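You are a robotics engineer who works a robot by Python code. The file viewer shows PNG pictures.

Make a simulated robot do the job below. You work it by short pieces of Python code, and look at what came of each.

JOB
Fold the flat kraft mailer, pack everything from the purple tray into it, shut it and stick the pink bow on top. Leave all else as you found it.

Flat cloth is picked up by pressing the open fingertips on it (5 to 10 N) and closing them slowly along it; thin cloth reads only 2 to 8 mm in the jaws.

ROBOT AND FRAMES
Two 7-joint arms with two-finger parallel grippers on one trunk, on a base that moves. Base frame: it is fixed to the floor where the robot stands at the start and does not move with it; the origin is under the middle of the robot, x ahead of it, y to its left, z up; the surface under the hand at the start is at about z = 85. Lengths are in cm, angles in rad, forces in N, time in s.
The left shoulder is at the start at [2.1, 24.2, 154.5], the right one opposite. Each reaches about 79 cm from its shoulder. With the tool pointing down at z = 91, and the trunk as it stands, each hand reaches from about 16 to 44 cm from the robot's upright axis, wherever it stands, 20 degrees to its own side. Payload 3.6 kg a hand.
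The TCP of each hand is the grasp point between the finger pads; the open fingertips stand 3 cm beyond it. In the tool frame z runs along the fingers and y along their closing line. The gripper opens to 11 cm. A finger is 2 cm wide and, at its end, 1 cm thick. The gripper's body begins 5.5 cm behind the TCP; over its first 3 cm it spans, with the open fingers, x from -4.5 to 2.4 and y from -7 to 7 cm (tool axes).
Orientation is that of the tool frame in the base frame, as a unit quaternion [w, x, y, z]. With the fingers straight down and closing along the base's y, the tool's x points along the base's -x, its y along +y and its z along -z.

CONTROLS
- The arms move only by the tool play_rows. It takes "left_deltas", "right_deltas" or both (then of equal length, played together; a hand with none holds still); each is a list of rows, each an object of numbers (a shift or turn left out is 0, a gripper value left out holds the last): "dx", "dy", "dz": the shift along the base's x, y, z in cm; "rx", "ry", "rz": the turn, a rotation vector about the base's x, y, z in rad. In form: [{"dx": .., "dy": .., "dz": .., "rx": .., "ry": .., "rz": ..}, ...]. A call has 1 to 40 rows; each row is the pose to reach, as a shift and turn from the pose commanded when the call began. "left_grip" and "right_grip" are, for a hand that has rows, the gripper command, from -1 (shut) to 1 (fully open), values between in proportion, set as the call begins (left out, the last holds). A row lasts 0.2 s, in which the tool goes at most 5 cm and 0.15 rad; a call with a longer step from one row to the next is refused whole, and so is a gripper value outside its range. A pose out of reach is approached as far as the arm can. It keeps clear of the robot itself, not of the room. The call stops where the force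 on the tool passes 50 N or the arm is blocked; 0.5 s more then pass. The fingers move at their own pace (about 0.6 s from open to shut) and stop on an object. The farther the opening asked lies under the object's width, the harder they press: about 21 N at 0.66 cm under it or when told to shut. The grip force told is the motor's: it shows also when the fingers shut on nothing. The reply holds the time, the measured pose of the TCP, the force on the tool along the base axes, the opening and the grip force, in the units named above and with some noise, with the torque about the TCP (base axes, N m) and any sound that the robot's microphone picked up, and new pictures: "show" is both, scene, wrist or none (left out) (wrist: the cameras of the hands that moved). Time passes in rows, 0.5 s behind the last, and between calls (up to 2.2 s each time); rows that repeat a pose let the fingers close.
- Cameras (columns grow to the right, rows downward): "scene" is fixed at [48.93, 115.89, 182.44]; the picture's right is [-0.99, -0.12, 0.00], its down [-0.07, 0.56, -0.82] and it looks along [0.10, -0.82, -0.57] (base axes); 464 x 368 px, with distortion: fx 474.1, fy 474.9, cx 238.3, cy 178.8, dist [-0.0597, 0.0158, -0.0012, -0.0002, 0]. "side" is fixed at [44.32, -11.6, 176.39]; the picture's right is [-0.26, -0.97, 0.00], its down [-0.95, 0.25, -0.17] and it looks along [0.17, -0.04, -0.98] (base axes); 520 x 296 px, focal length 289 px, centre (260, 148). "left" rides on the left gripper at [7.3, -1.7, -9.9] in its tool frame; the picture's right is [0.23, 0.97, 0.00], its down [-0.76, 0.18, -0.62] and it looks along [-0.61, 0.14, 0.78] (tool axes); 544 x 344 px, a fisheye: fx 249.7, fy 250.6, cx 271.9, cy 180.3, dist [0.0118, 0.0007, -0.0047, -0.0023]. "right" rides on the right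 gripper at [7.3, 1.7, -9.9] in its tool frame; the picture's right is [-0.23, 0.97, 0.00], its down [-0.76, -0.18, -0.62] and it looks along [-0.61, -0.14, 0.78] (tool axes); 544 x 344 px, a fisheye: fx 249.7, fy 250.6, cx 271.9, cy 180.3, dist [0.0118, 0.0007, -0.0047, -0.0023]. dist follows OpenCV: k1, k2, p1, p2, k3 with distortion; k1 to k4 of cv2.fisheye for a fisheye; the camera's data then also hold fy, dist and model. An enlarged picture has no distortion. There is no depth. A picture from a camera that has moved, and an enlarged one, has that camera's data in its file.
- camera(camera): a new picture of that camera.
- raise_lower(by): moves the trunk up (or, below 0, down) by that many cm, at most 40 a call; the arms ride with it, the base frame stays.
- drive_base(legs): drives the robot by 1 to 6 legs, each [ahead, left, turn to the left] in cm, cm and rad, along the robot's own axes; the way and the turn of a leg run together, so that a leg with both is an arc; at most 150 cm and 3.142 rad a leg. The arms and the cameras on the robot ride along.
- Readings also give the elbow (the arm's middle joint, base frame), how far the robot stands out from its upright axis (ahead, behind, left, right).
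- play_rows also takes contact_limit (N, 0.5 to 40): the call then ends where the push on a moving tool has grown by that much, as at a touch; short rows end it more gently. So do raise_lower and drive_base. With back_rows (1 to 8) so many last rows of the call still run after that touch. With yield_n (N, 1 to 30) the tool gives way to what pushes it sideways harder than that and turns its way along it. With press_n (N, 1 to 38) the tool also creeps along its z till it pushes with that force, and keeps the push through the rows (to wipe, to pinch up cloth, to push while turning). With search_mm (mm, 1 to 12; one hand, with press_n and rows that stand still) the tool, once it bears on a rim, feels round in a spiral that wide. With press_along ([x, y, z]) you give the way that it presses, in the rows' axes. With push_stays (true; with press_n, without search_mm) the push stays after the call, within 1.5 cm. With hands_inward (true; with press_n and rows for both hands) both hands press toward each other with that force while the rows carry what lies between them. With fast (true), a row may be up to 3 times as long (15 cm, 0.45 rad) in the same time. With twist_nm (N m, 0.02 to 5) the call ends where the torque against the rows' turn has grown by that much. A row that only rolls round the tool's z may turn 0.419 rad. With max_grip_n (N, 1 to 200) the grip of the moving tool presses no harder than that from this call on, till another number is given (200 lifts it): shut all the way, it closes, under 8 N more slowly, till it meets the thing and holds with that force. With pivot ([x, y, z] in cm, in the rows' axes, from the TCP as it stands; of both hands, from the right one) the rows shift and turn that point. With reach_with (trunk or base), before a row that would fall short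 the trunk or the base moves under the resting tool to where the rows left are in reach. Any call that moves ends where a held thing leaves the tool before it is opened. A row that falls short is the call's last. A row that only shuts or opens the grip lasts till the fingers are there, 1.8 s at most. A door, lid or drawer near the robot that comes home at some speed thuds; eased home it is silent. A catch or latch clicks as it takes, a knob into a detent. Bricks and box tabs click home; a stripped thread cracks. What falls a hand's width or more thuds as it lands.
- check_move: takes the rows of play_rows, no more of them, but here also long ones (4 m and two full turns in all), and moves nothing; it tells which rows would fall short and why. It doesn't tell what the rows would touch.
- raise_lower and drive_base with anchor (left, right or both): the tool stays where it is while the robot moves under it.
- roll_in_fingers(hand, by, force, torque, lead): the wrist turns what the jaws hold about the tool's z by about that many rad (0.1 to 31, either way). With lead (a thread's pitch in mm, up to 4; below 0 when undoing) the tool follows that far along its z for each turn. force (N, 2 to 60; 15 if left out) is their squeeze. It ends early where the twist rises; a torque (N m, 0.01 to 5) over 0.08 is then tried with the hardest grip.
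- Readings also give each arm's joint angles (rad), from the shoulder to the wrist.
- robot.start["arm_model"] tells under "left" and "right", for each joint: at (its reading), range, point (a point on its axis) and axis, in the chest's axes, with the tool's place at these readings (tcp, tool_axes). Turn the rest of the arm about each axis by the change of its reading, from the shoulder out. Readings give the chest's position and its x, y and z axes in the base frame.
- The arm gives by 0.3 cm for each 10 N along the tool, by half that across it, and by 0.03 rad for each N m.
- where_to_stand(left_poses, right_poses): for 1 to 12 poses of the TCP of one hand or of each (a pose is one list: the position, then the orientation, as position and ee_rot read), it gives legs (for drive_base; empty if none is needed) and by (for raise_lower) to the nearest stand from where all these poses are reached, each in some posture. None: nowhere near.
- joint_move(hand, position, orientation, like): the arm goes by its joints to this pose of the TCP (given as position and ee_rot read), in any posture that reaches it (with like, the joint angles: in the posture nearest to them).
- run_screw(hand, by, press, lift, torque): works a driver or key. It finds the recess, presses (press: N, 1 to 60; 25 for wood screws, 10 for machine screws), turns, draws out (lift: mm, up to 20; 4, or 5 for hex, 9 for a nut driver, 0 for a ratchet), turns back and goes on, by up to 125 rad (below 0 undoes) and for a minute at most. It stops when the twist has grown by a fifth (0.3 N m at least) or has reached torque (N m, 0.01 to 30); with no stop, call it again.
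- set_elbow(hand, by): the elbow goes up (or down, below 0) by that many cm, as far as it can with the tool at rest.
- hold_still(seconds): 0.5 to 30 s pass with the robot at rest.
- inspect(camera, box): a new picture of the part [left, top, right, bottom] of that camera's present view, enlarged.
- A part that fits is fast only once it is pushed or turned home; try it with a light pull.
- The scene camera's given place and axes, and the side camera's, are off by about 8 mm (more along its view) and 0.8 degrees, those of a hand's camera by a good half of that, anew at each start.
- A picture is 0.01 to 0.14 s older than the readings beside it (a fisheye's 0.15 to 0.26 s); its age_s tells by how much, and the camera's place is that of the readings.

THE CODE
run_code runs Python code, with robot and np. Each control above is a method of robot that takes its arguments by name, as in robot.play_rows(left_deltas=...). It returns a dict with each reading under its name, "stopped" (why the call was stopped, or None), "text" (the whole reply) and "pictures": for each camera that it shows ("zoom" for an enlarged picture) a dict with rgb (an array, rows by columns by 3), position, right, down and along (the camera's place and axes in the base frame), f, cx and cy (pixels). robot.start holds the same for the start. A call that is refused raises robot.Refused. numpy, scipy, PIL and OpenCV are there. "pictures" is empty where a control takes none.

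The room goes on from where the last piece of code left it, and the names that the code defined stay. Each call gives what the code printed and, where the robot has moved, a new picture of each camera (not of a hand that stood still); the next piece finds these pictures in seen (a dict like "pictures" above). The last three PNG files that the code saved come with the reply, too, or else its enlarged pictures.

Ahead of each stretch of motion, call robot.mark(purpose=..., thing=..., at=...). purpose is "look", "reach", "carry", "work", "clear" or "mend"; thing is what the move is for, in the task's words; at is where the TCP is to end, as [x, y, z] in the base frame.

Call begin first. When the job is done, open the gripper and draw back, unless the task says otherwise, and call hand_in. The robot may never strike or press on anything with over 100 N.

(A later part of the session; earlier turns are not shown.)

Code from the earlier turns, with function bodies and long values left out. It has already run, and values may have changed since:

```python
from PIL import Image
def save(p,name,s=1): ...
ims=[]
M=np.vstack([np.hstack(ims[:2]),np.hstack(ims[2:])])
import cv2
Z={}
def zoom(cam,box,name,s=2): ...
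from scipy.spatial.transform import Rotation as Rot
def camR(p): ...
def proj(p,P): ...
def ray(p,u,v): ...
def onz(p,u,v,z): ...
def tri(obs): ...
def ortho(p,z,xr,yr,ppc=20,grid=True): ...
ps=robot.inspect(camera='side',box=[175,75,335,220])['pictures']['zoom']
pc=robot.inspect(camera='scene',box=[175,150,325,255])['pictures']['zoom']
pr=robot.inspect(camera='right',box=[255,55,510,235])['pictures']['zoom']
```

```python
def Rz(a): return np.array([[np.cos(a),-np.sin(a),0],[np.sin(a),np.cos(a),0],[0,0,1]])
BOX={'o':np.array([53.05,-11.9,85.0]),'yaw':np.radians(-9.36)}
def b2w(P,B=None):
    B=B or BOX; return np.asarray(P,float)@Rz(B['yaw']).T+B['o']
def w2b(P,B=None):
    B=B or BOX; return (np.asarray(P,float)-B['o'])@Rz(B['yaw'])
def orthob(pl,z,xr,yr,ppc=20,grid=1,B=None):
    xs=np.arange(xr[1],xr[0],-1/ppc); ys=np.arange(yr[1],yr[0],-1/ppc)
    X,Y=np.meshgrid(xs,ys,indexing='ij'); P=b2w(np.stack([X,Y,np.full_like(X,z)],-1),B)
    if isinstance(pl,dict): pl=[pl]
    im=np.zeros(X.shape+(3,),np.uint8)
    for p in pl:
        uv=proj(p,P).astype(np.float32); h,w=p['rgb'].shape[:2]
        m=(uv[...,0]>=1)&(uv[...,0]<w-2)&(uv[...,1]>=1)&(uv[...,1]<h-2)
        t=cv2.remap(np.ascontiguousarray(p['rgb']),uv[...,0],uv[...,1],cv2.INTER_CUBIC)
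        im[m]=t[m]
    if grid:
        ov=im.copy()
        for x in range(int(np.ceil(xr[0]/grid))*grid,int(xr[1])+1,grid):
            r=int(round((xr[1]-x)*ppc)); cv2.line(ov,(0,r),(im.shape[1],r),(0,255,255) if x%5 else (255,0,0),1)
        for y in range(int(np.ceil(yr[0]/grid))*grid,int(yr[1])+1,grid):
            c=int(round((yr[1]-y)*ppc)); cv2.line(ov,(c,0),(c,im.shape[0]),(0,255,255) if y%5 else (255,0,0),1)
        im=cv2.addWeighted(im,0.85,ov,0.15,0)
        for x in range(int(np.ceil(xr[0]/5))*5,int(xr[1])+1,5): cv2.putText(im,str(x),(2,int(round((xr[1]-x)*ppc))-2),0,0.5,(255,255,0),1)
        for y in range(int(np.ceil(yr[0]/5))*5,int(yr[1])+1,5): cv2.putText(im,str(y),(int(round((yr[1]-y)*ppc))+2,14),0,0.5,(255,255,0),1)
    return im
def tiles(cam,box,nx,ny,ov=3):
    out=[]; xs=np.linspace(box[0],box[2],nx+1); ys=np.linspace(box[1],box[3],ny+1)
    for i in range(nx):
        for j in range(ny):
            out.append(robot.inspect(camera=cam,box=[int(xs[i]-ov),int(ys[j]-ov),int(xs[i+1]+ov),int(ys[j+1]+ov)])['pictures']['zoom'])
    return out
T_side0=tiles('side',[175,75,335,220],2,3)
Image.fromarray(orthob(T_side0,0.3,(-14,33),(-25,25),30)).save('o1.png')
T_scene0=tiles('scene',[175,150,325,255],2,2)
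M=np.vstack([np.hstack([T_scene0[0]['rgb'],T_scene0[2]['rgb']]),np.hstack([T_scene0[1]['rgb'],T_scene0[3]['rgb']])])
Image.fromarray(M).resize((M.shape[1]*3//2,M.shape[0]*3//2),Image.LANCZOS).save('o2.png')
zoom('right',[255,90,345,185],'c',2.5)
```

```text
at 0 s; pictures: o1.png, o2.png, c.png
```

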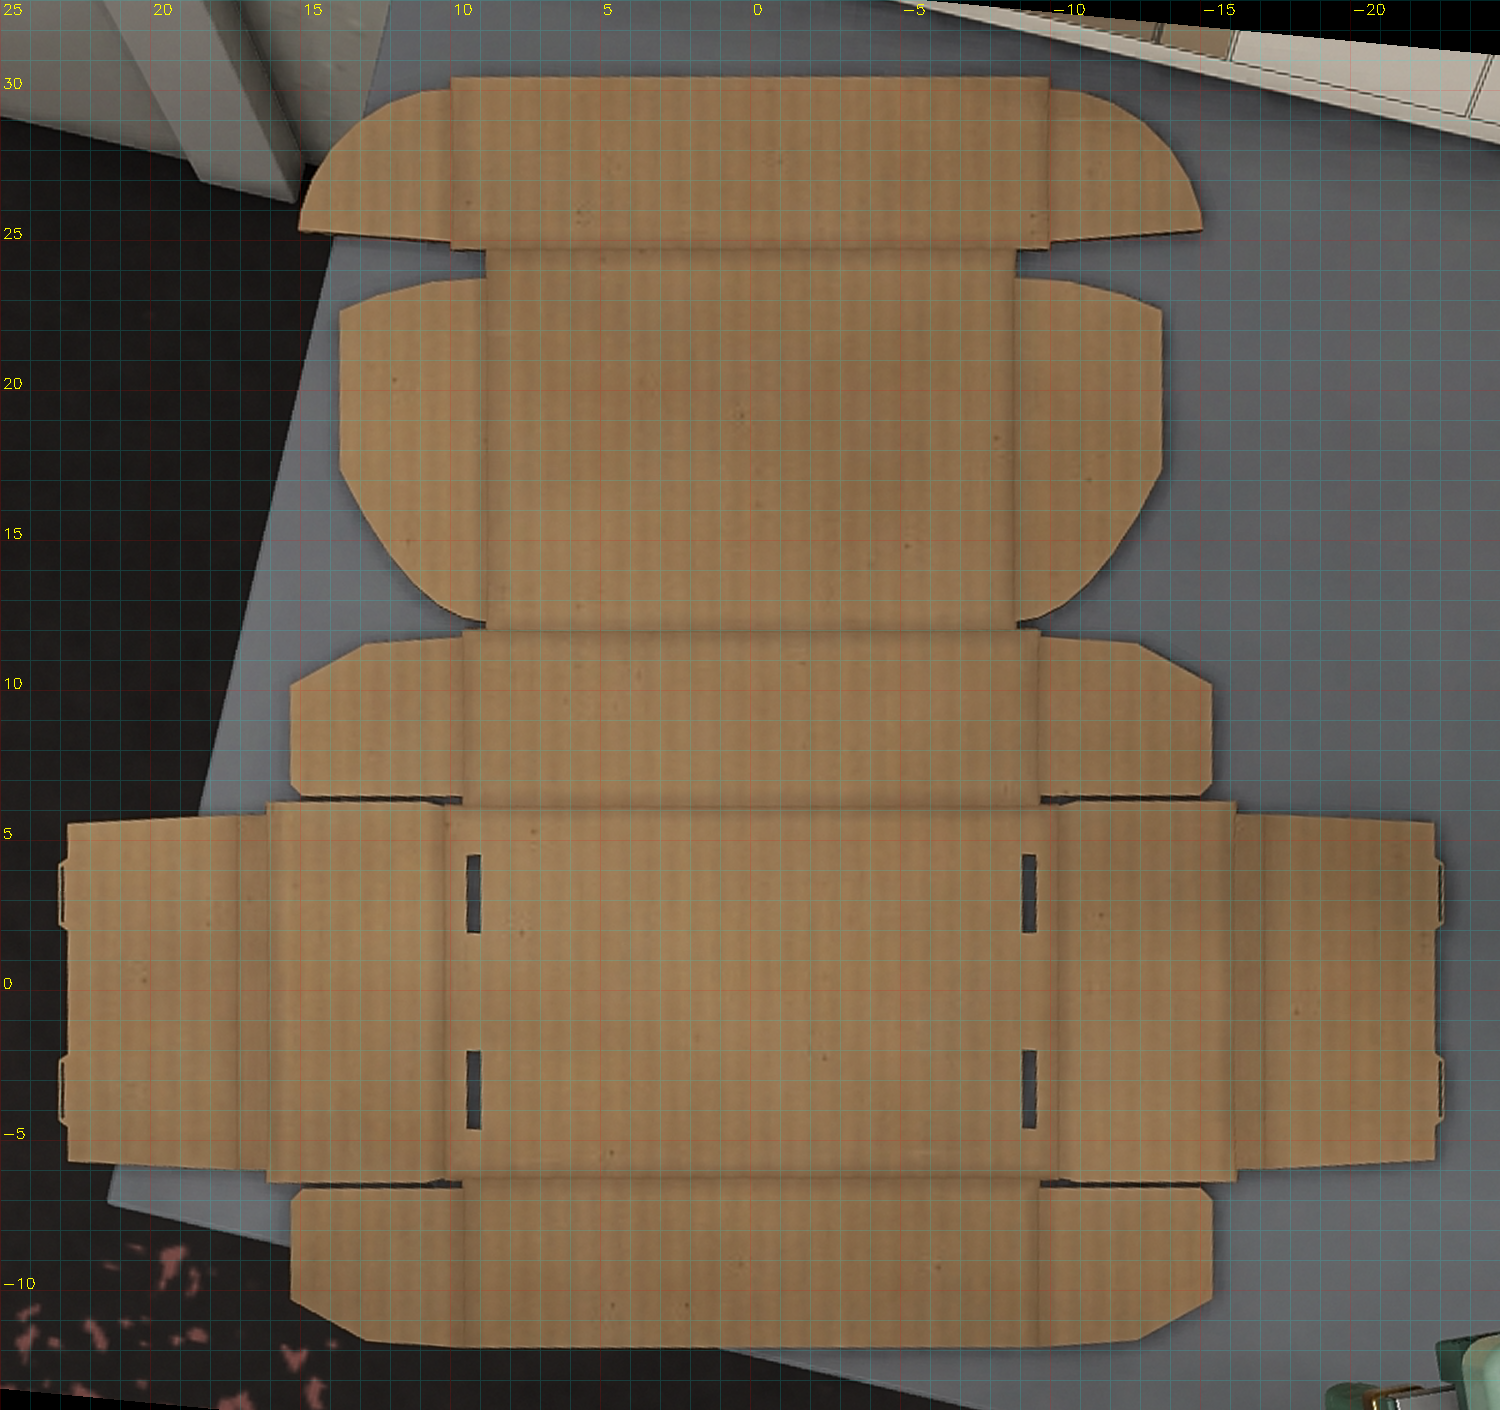

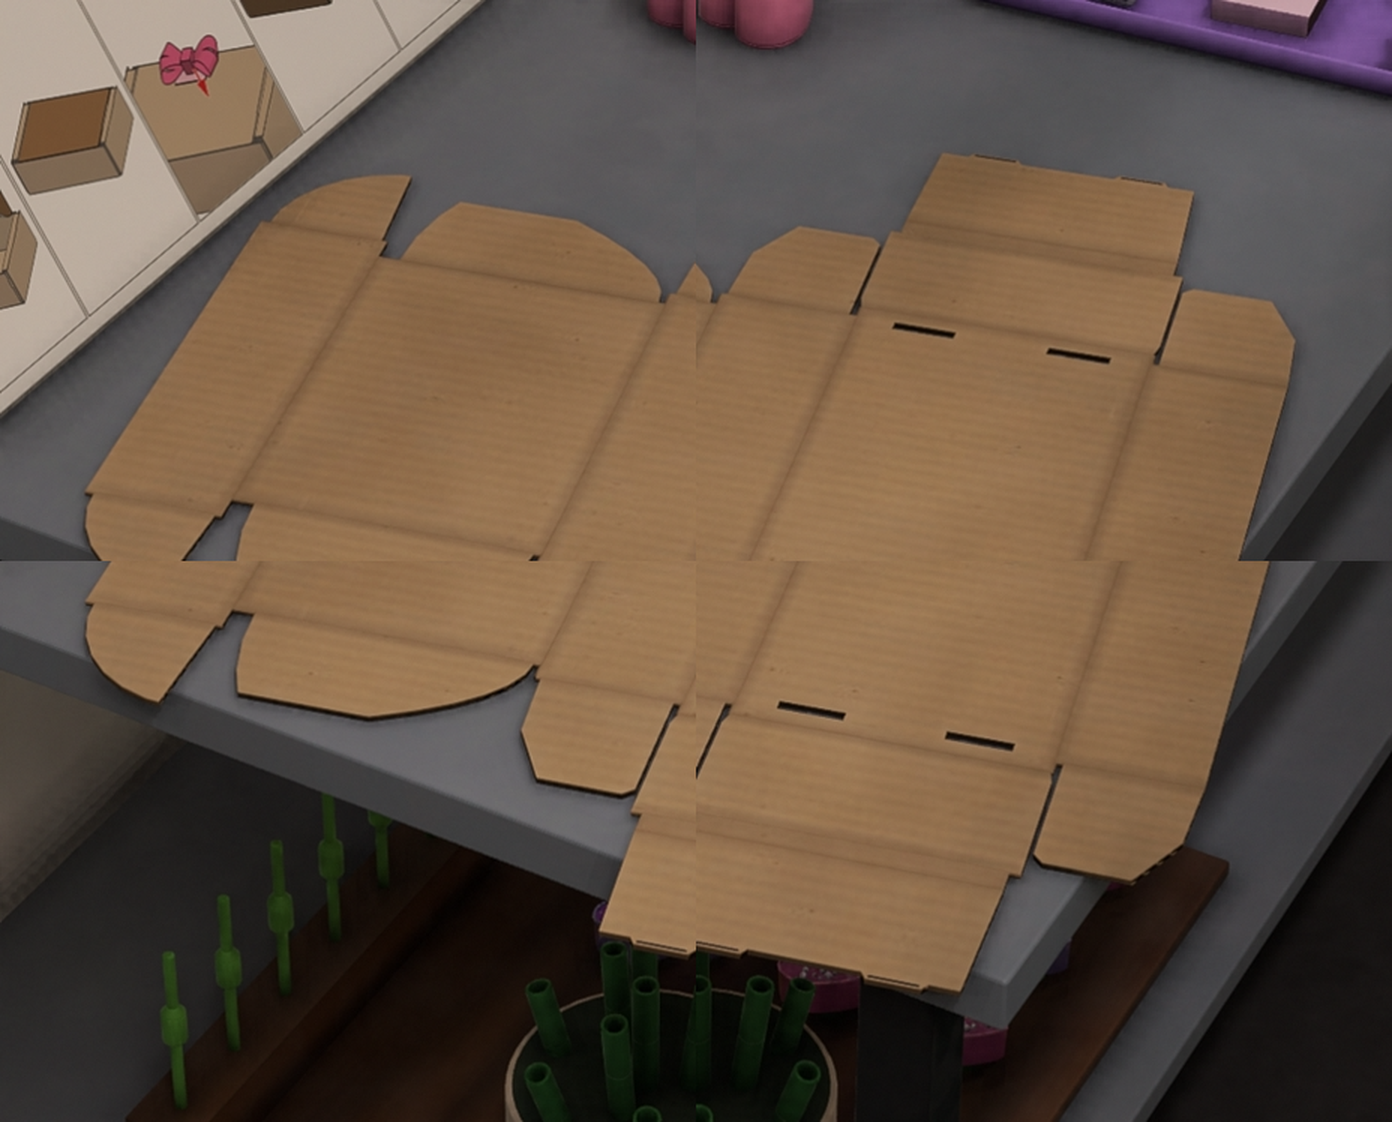

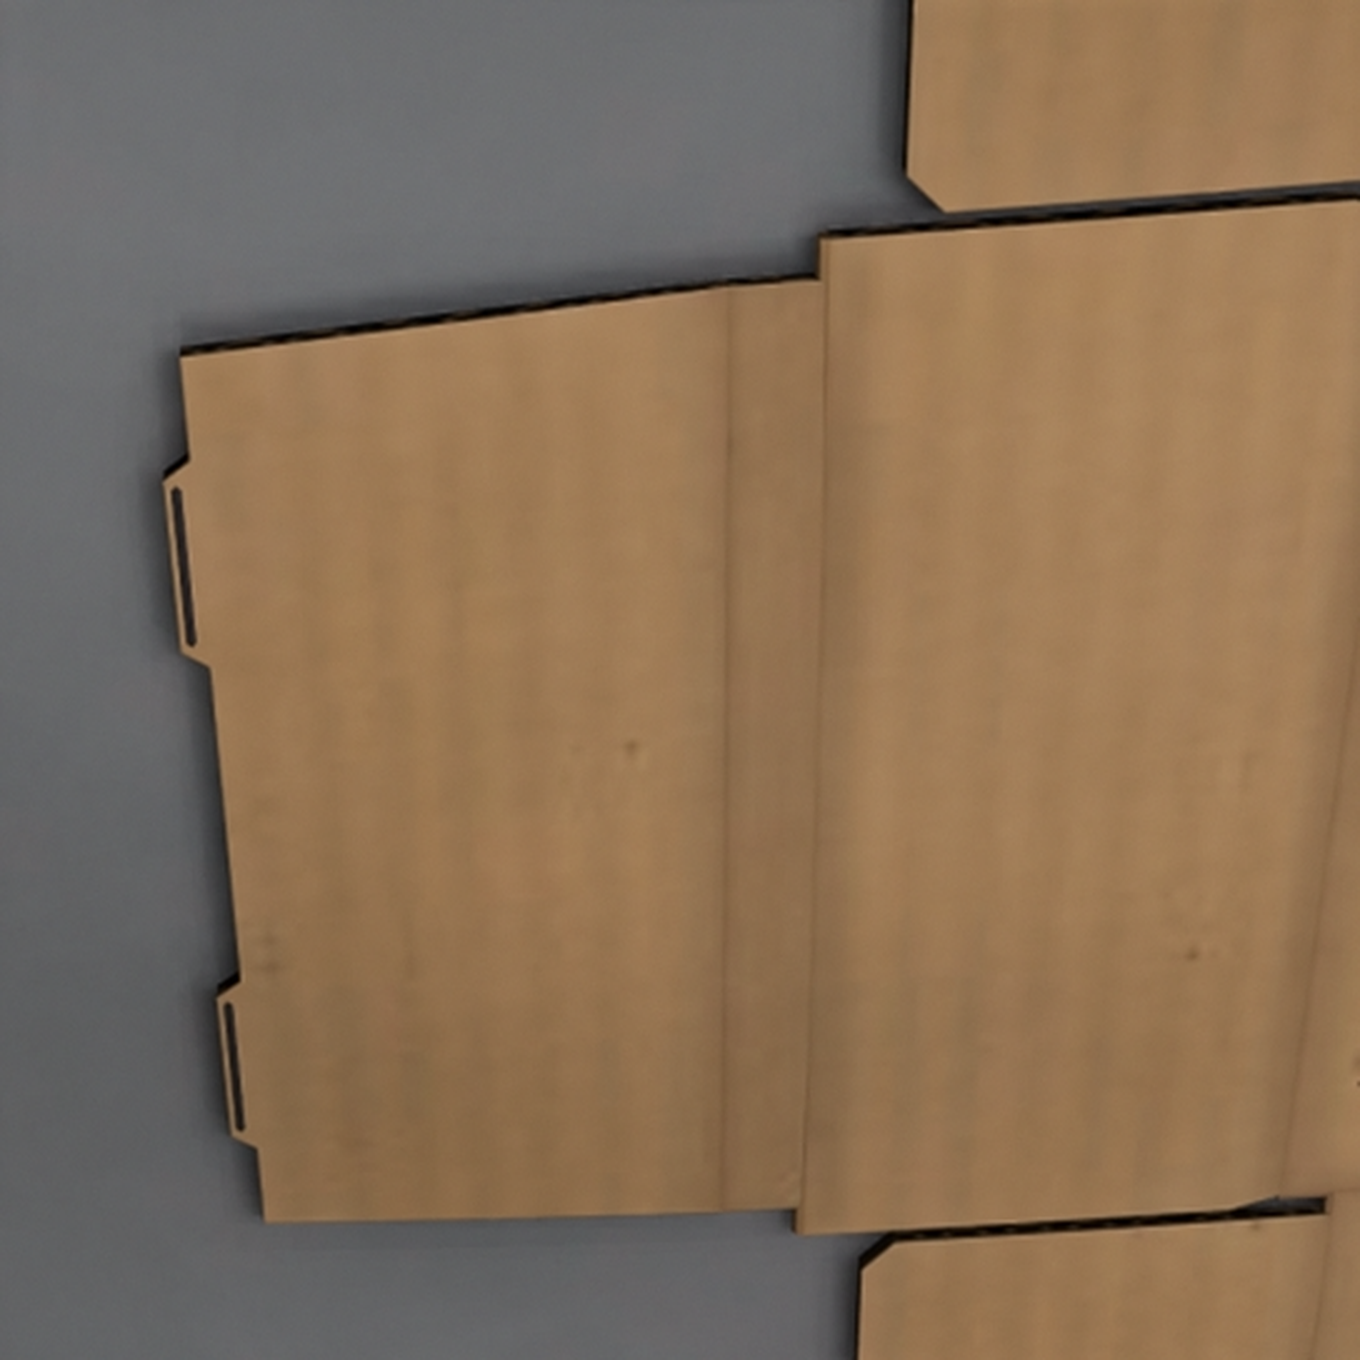

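```python
zoom('scene',[320,120,385,210],'a',3)
zoom('scene',[305,60,365,135],'b',3)
zoom('side',[300,170,400,240],'c',2.5)
```

```text
at 0 s; pictures: a.png, b.png, c.png
```

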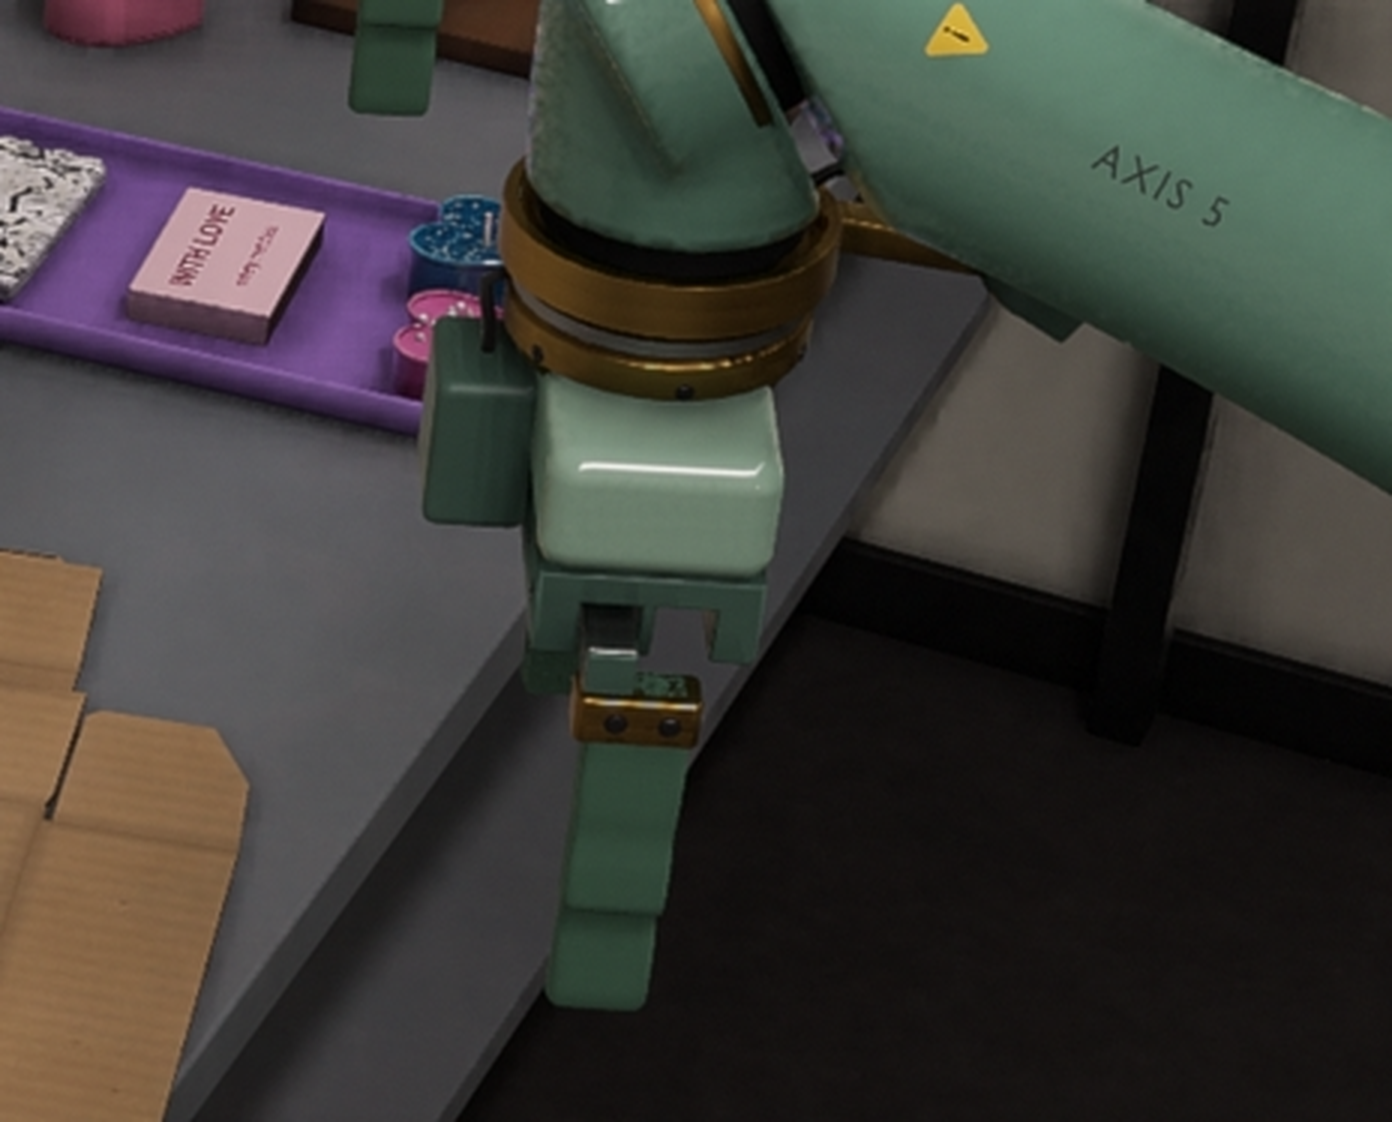

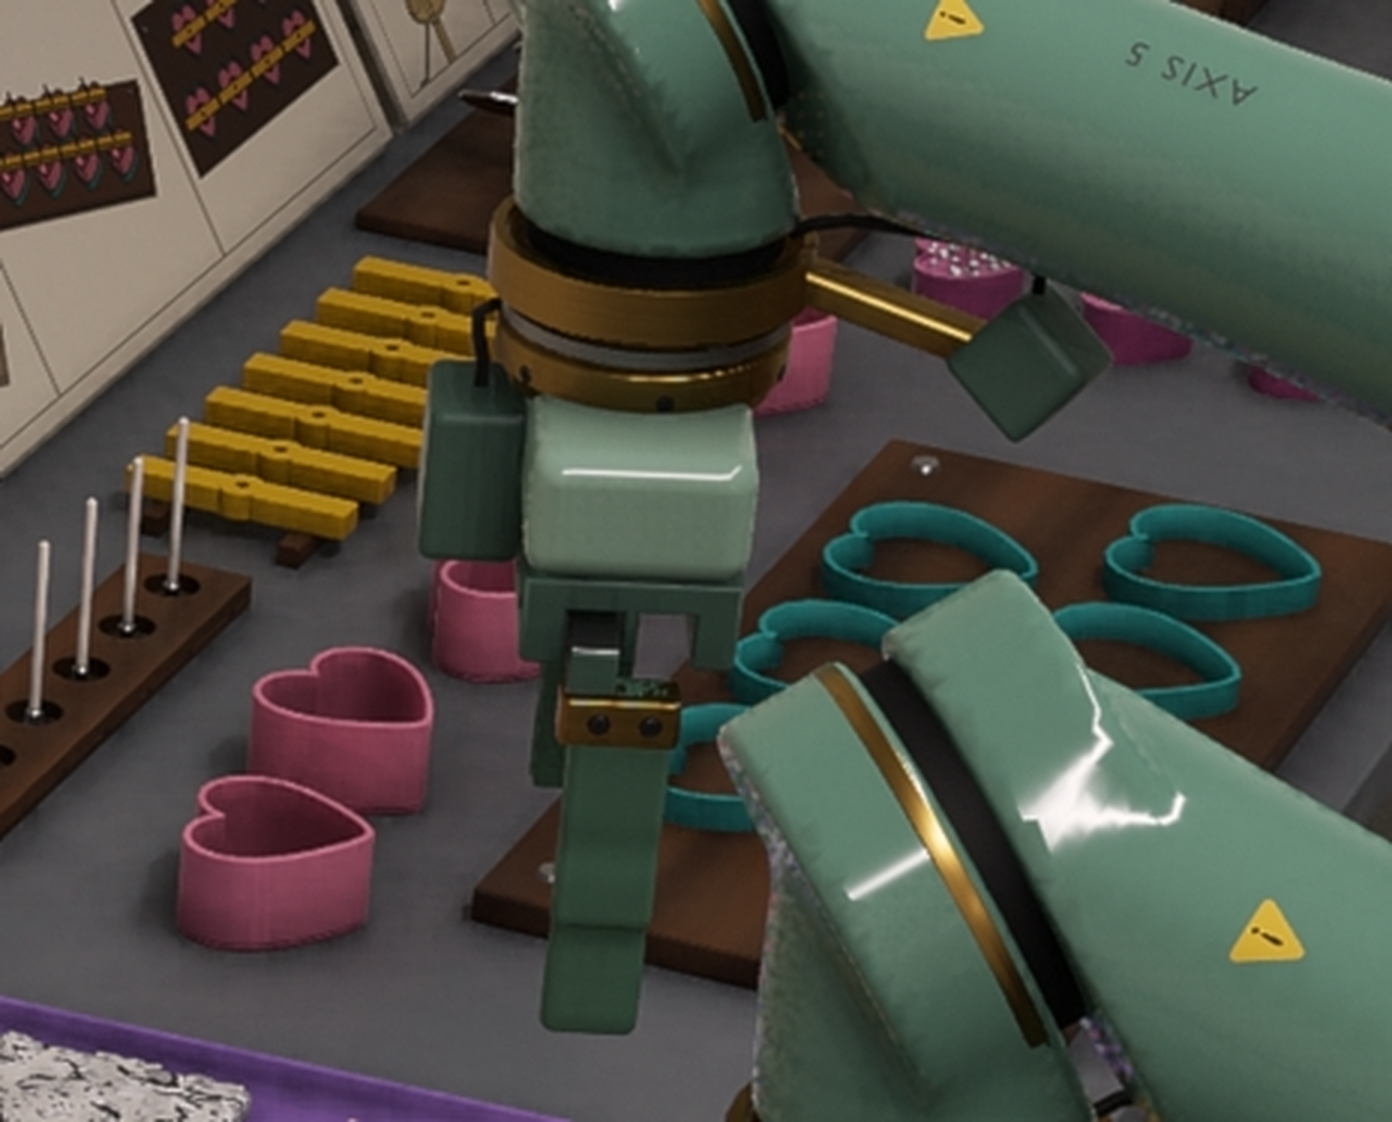

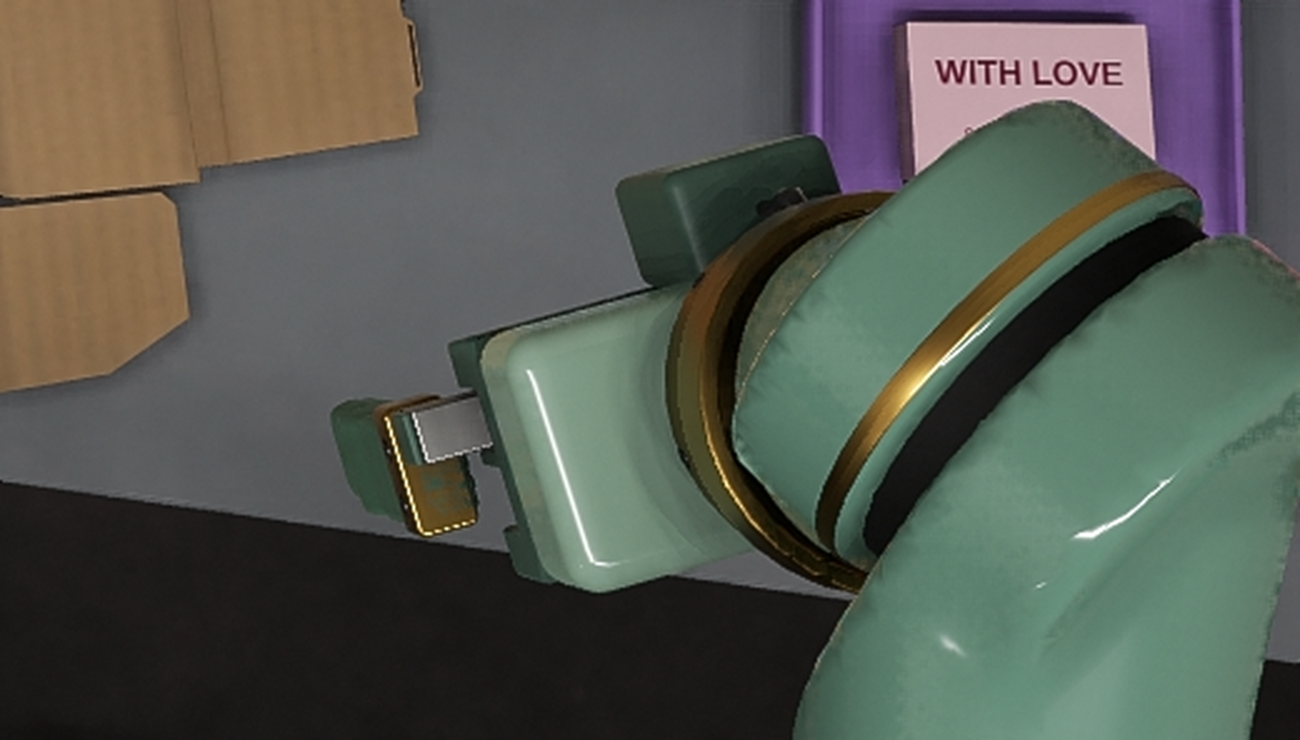

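```python
from scipy.optimize import least_squares
AM=robot.start['arm_model']
def fk(hand,q,chest=None):
    m=AM[hand]; R=np.eye(3); t=np.zeros(3); pts=[]
    for i in range(7):
        a=np.array(m['axis'][i],float); a/=np.linalg.norm(a); p=np.array(m['point'][i],float)
        pts.append(R@p+t)
        Ri=Rot.from_rotvec(a*(q[i]-m['at'][i])).as_matrix()
        t=R@(p-Ri@p)+t; R=R@Ri
    P=R@np.array(m['tcp'])+t; Rt=R@np.array(m['tool_axes']).T
    pts=np.array(pts)
    if chest is not None:
        c,Rc=chest; P=Rc@P+c; Rt=Rc@Rt; pts=pts@Rc.T+c
    return P,Rt,pts
def ik(hand,P,R,chest,q0,wreg=0.02):
    rg=np.array(AM[hand]['range']); q0=np.clip(q0,rg[:,0]+0.03,rg[:,1]-0.03)
    def f(q):
        p,r,_=fk(hand,q,chest)
        return np.r_[p-P,20*Rot.from_matrix(r@R.T).as_rotvec(),wreg*(q-q0)]
    s=least_squares(f,q0,bounds=(rg[:,0]+0.02,rg[:,1]-0.02),max_nfev=60)
    return s.x,float(np.linalg.norm(s.fun[:6]))
def q2R(q): return Rot.from_quat([q[1],q[2],q[3],q[0]]).as_matrix()
def R2q(R):
    q=Rot.from_matrix(R).as_quat(); return [float(q[3]),float(q[0]),float(q[1]),float(q[2])]
S=dict(robot.start)
# point pairs: blank features in side ortho (30px/cm) -> scene via homography ECC
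A=orthob(T_side0,0.3,(-14,33),(-25,25),20,grid=0); Bm=orthob(T_scene0,0.3,(-14,33),(-25,25),20,grid=0)
def kraft(im):
    f=im.astype(np.float32); return np.clip((f[...,0]-f[...,2])/(f.sum(-1)+30)*6,0,1).astype(np.float32)
Image.fromarray(np.hstack([A,Bm])).save('o1.png')
zoom('scene',[330,130,464,368],'a',2)
```

```text
at 0 s; pictures: o1.png, a.png
```

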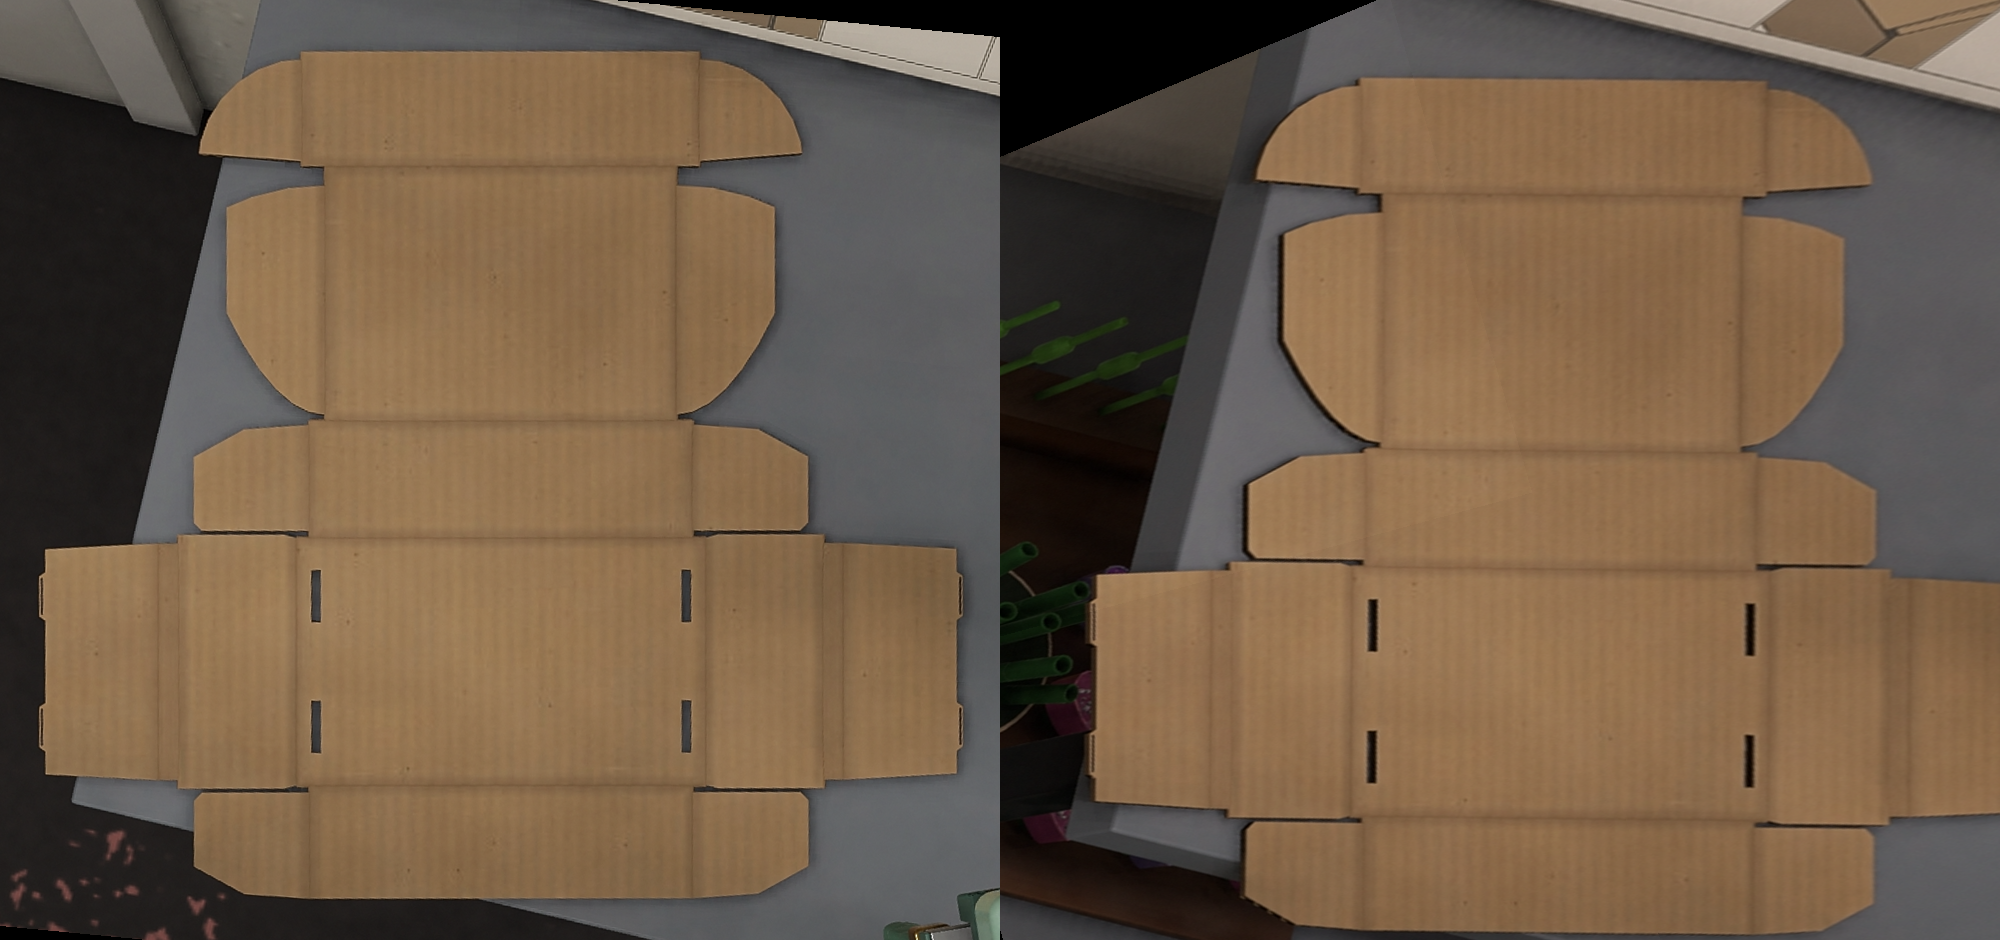

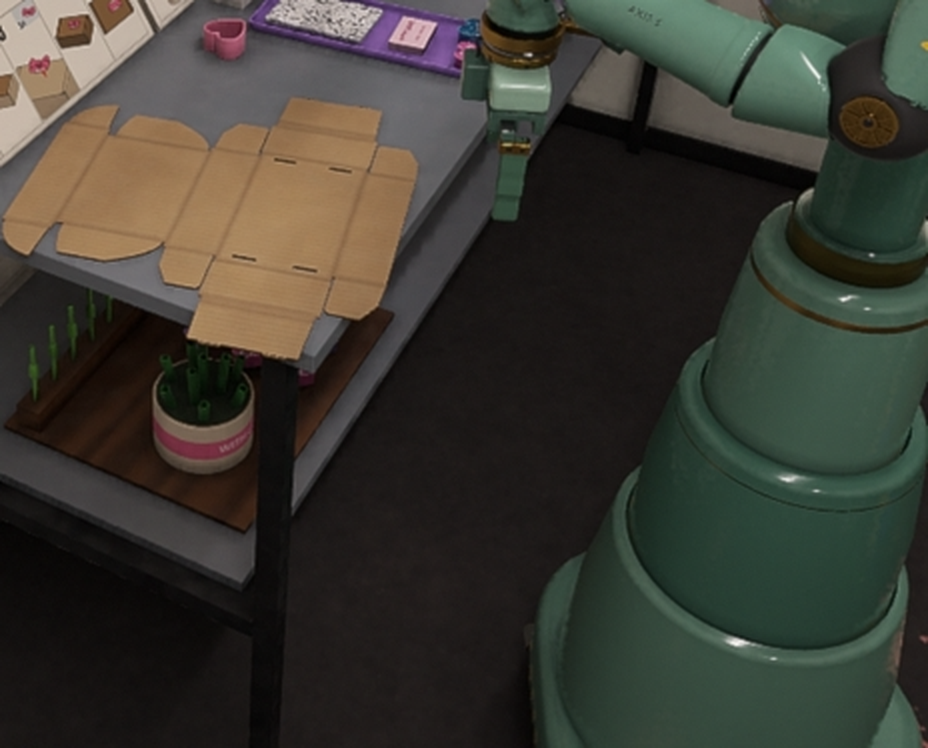

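```python
CAL={'side':np.zeros(6),'scene':np.zeros(6),'left':np.zeros(6),'right':np.zeros(6)}
def corr(p,cam,c=None):
    c=CAL[cam] if c is None else c
    R=camR(p)   # rows: right,down,along ; correction in camera axes
    R2=Rot.from_rotvec(c[3:]).as_matrix()@R
    q=dict(p); q['position']=np.asarray(p['position'],float)+R.T@c[:3]
    q['right'],q['down'],q['along']=R2; return q
def raw(cam,box): return robot.inspect(camera=cam,box=[int(v) for v in box])['pictures']['zoom']
def o2w(c,r,ppc=20): return b2w([33-r/ppc,25-c/ppc,0.3])
pairs=[((301,52),(358,78)),((699.5,52),(766,82)),((199,153),(258,179)),((802,153),(872,185)),((316,596),(372,625)),((316,727),(371.5,756.5)),((686.5,596),(750,629.5)),((686.5,726.5),(749.5,761)),((45,549),(98,575)),((45,774),(96,801)),((808,866),(873,903)),((194,866),(245,897)),((775,208),(843,239)),((227,208),(285,234))]
sc0=robot.start['pictures']['scene']; sd0=robot.start['pictures']['side']
OBS=[(o2w(*a),proj(sc0,o2w(*b))) for a,b in pairs]
def fingerbox(P,R,w):
    segs=[]
    for s in (1,-1):
        c=np.array([[x,s*y,z] for x in (-1,1) for y in (w/2,w/2+1) for z in (3,0)])
        for i in range(8):
            for j in range(i):
                if bin(i^j).count('1')==1: segs.append((P+R@c[i],P+R@c[j]))
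    c=np.array([[x,y,z] for x in (-2.4,2.4) for y in (-5.3,5.3) for z in (-5.5,-10)])
    for i in range(8):
        for j in range(i):
            if bin(i^j).count('1')==1: segs.append((P+R@c[i],P+R@c[j]))
    return segs
def draw(p,segs,s=2,col=(255,255,0),im=None):
    if im is None: im=cv2.resize(np.ascontiguousarray(p['rgb']),None,fx=s,fy=s,interpolation=cv2.INTER_CUBIC)
    for a,b in segs:
        L=np.linspace(a,b,6)
        if ((L-p['position'])@np.asarray(p['along'])).min()<0.5: continue
        uv=(proj(p,L)+0.5)*s-0.5
        if np.abs(uv).max()>2e4: continue
        cv2.polylines(im,[np.round(uv*8).astype(np.int32)],False,col,1,cv2.LINE_AA,3)
    return im
def f(c):
    q=corr(sc0,'scene',c); r=[(proj(q,P)-uv)/0.15 for P,uv in OBS]
    return np.r_[np.ravel(r),c[:3]/np.array([.6,.6,1.2]),c[3:]/0.01]
s=least_squares(f,np.zeros(6)); print(s.x,np.abs(s.fun[:-6]).max()*0.15); CAL['scene']=s.x
def handsegs(S): 
    return sum([fingerbox(np.array(S[h+'_position']),q2R(S[h+'_ee_rot']),S[h+'_grip_width']) for h in ('left','right')],[])
ims=[draw(corr(raw('scene',b),'scene'),handsegs(S),2) for b in ([330,160,365,208],[315,88,350,133])]
Image.fromarray(np.hstack(ims)).save('a.png')
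Image.fromarray(draw(corr(raw('side',[310,195,370,235]),'side'),handsegs(S),2)).save('b.png')
ims=[draw(corr(robot.start['pictures'][h],h),handsegs(S),1.6) for h in ('left','right')]
Image.fromarray(np.hstack(ims)).save('c.png')
```

```text
[ 0.11856359  0.43448079 -0.63509148  0.00630201  0.01468215  0.00155334] 0.2425064105303818
at 0 s; pictures: a.png, b.png, c.png
```

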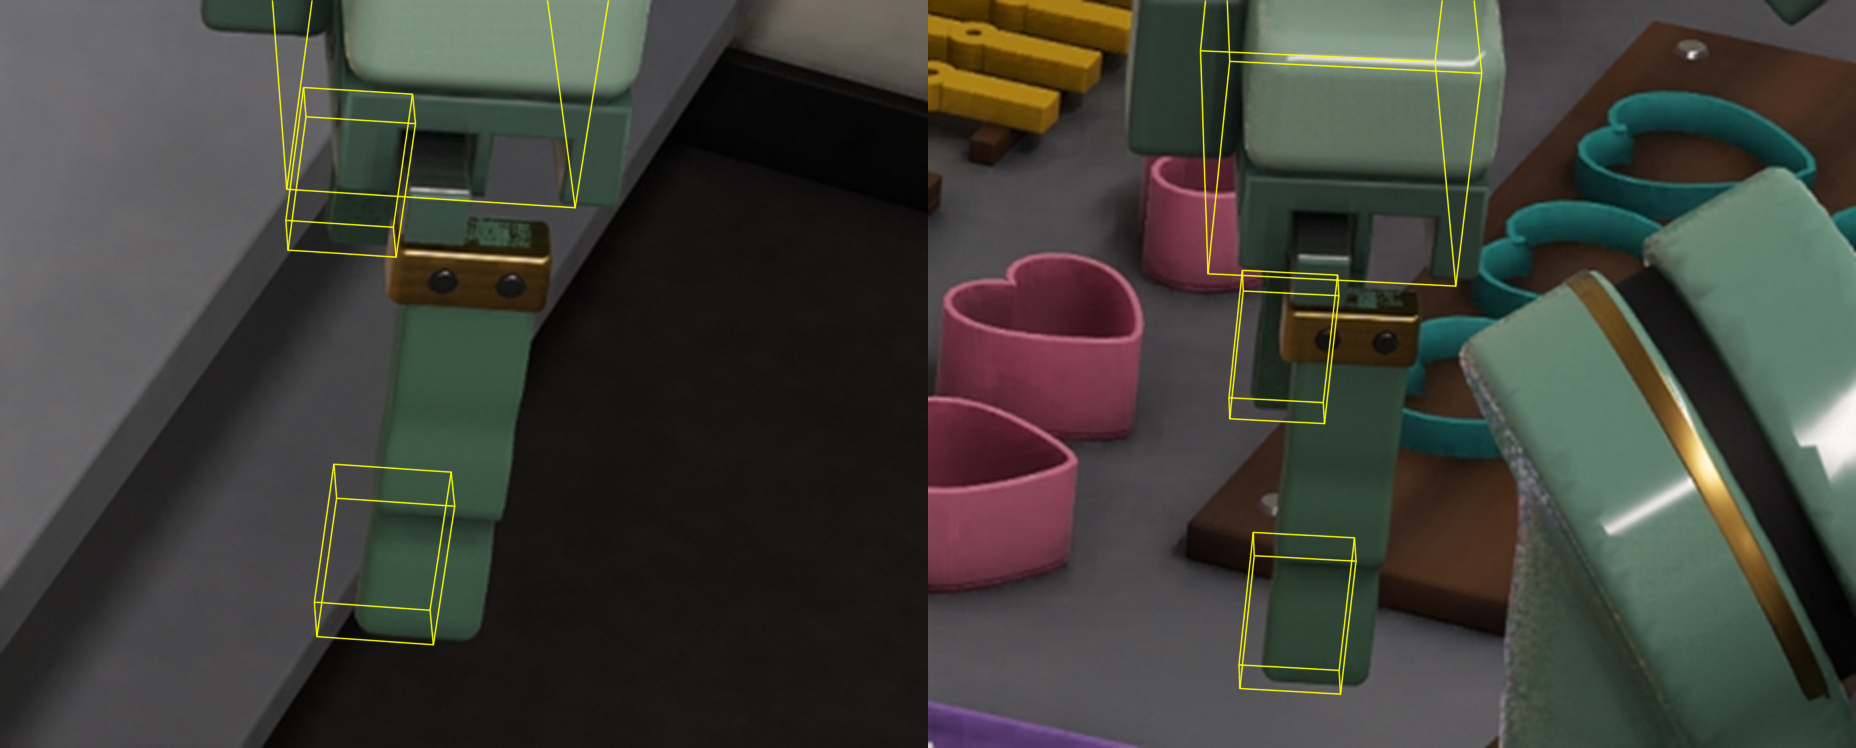

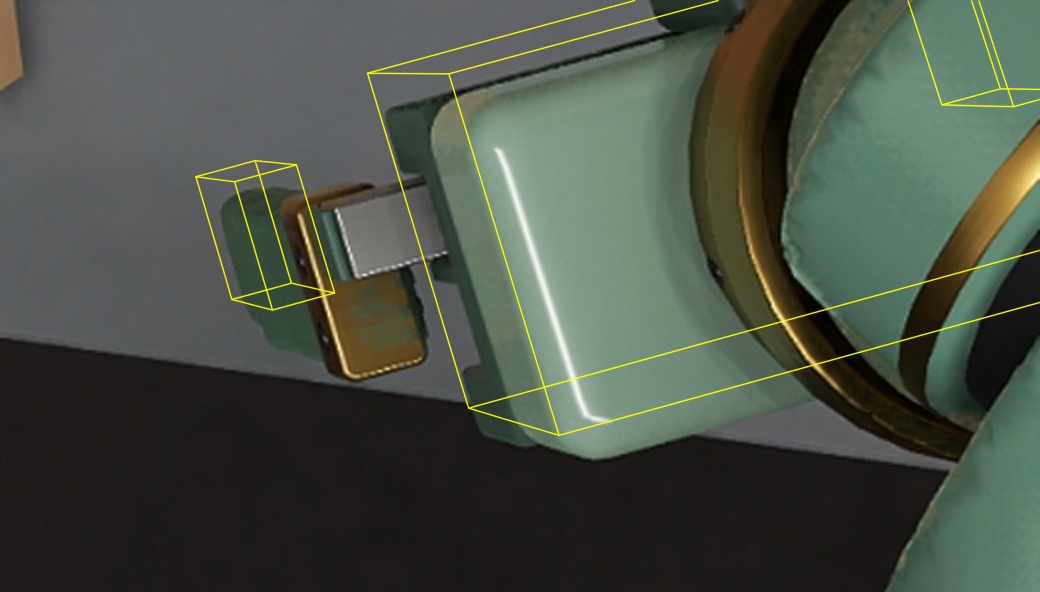

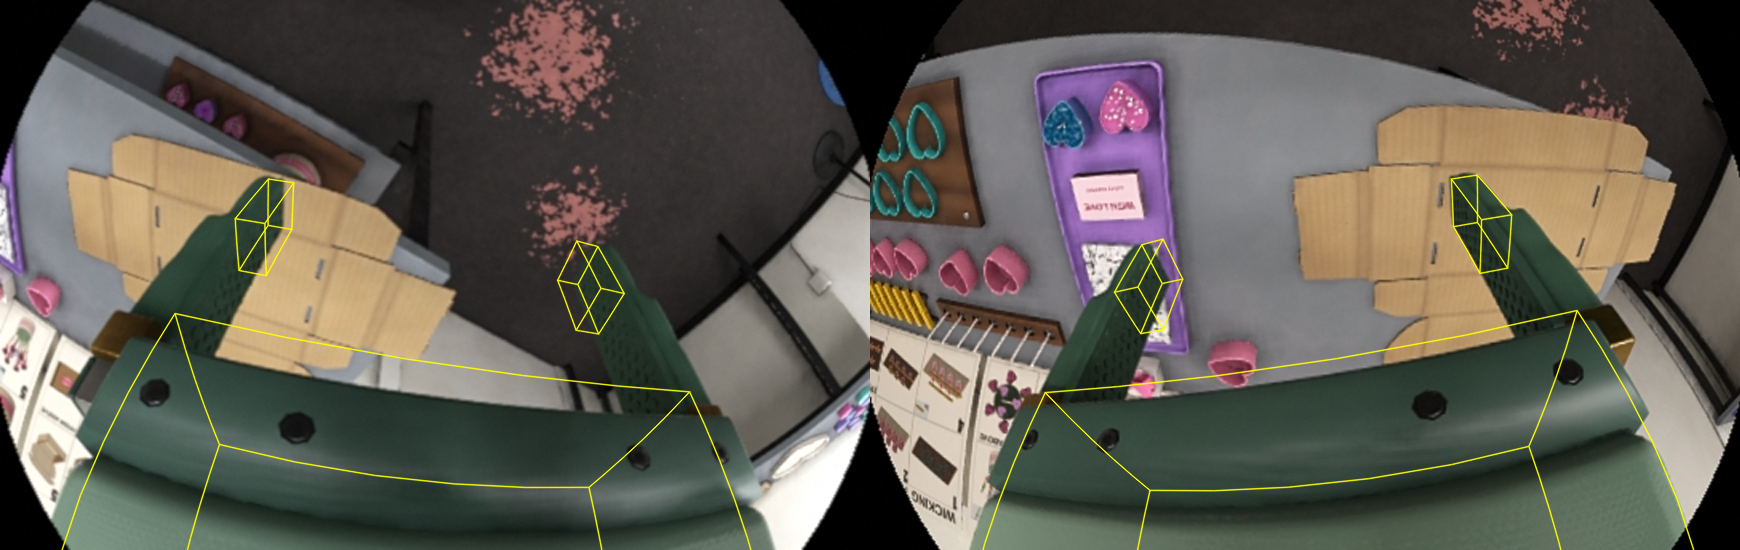

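```python
PZ={}
PZ['l1']=raw('left',[120,95,200,185]);PZ['l2']=raw('left',[345,140,425,230])
PZ['r1']=raw('right',[125,140,205,230]);PZ['r2']=raw('right',[345,95,425,185])
M=np.vstack([np.hstack([PZ['l1']['rgb'],PZ['l2']['rgb']]),np.hstack([PZ['r1']['rgb'],PZ['r2']['rgb']])])
print(M.shape); Image.fromarray(M).save('a.png')
PL=tiles('left',[35,75,290,235],2,1,8); PR=tiles('right',[255,55,510,235],2,1,8)
Image.fromarray(np.hstack([orthob(PL,0.3,(-14,14),(-25,25),20,grid=0),orthob(PR,0.3,(-14,14),(-25,25),20,grid=0)])).save('b.png')
```

```text
(1088, 1088, 3)
at 0 s; pictures: a.png, b.png
```

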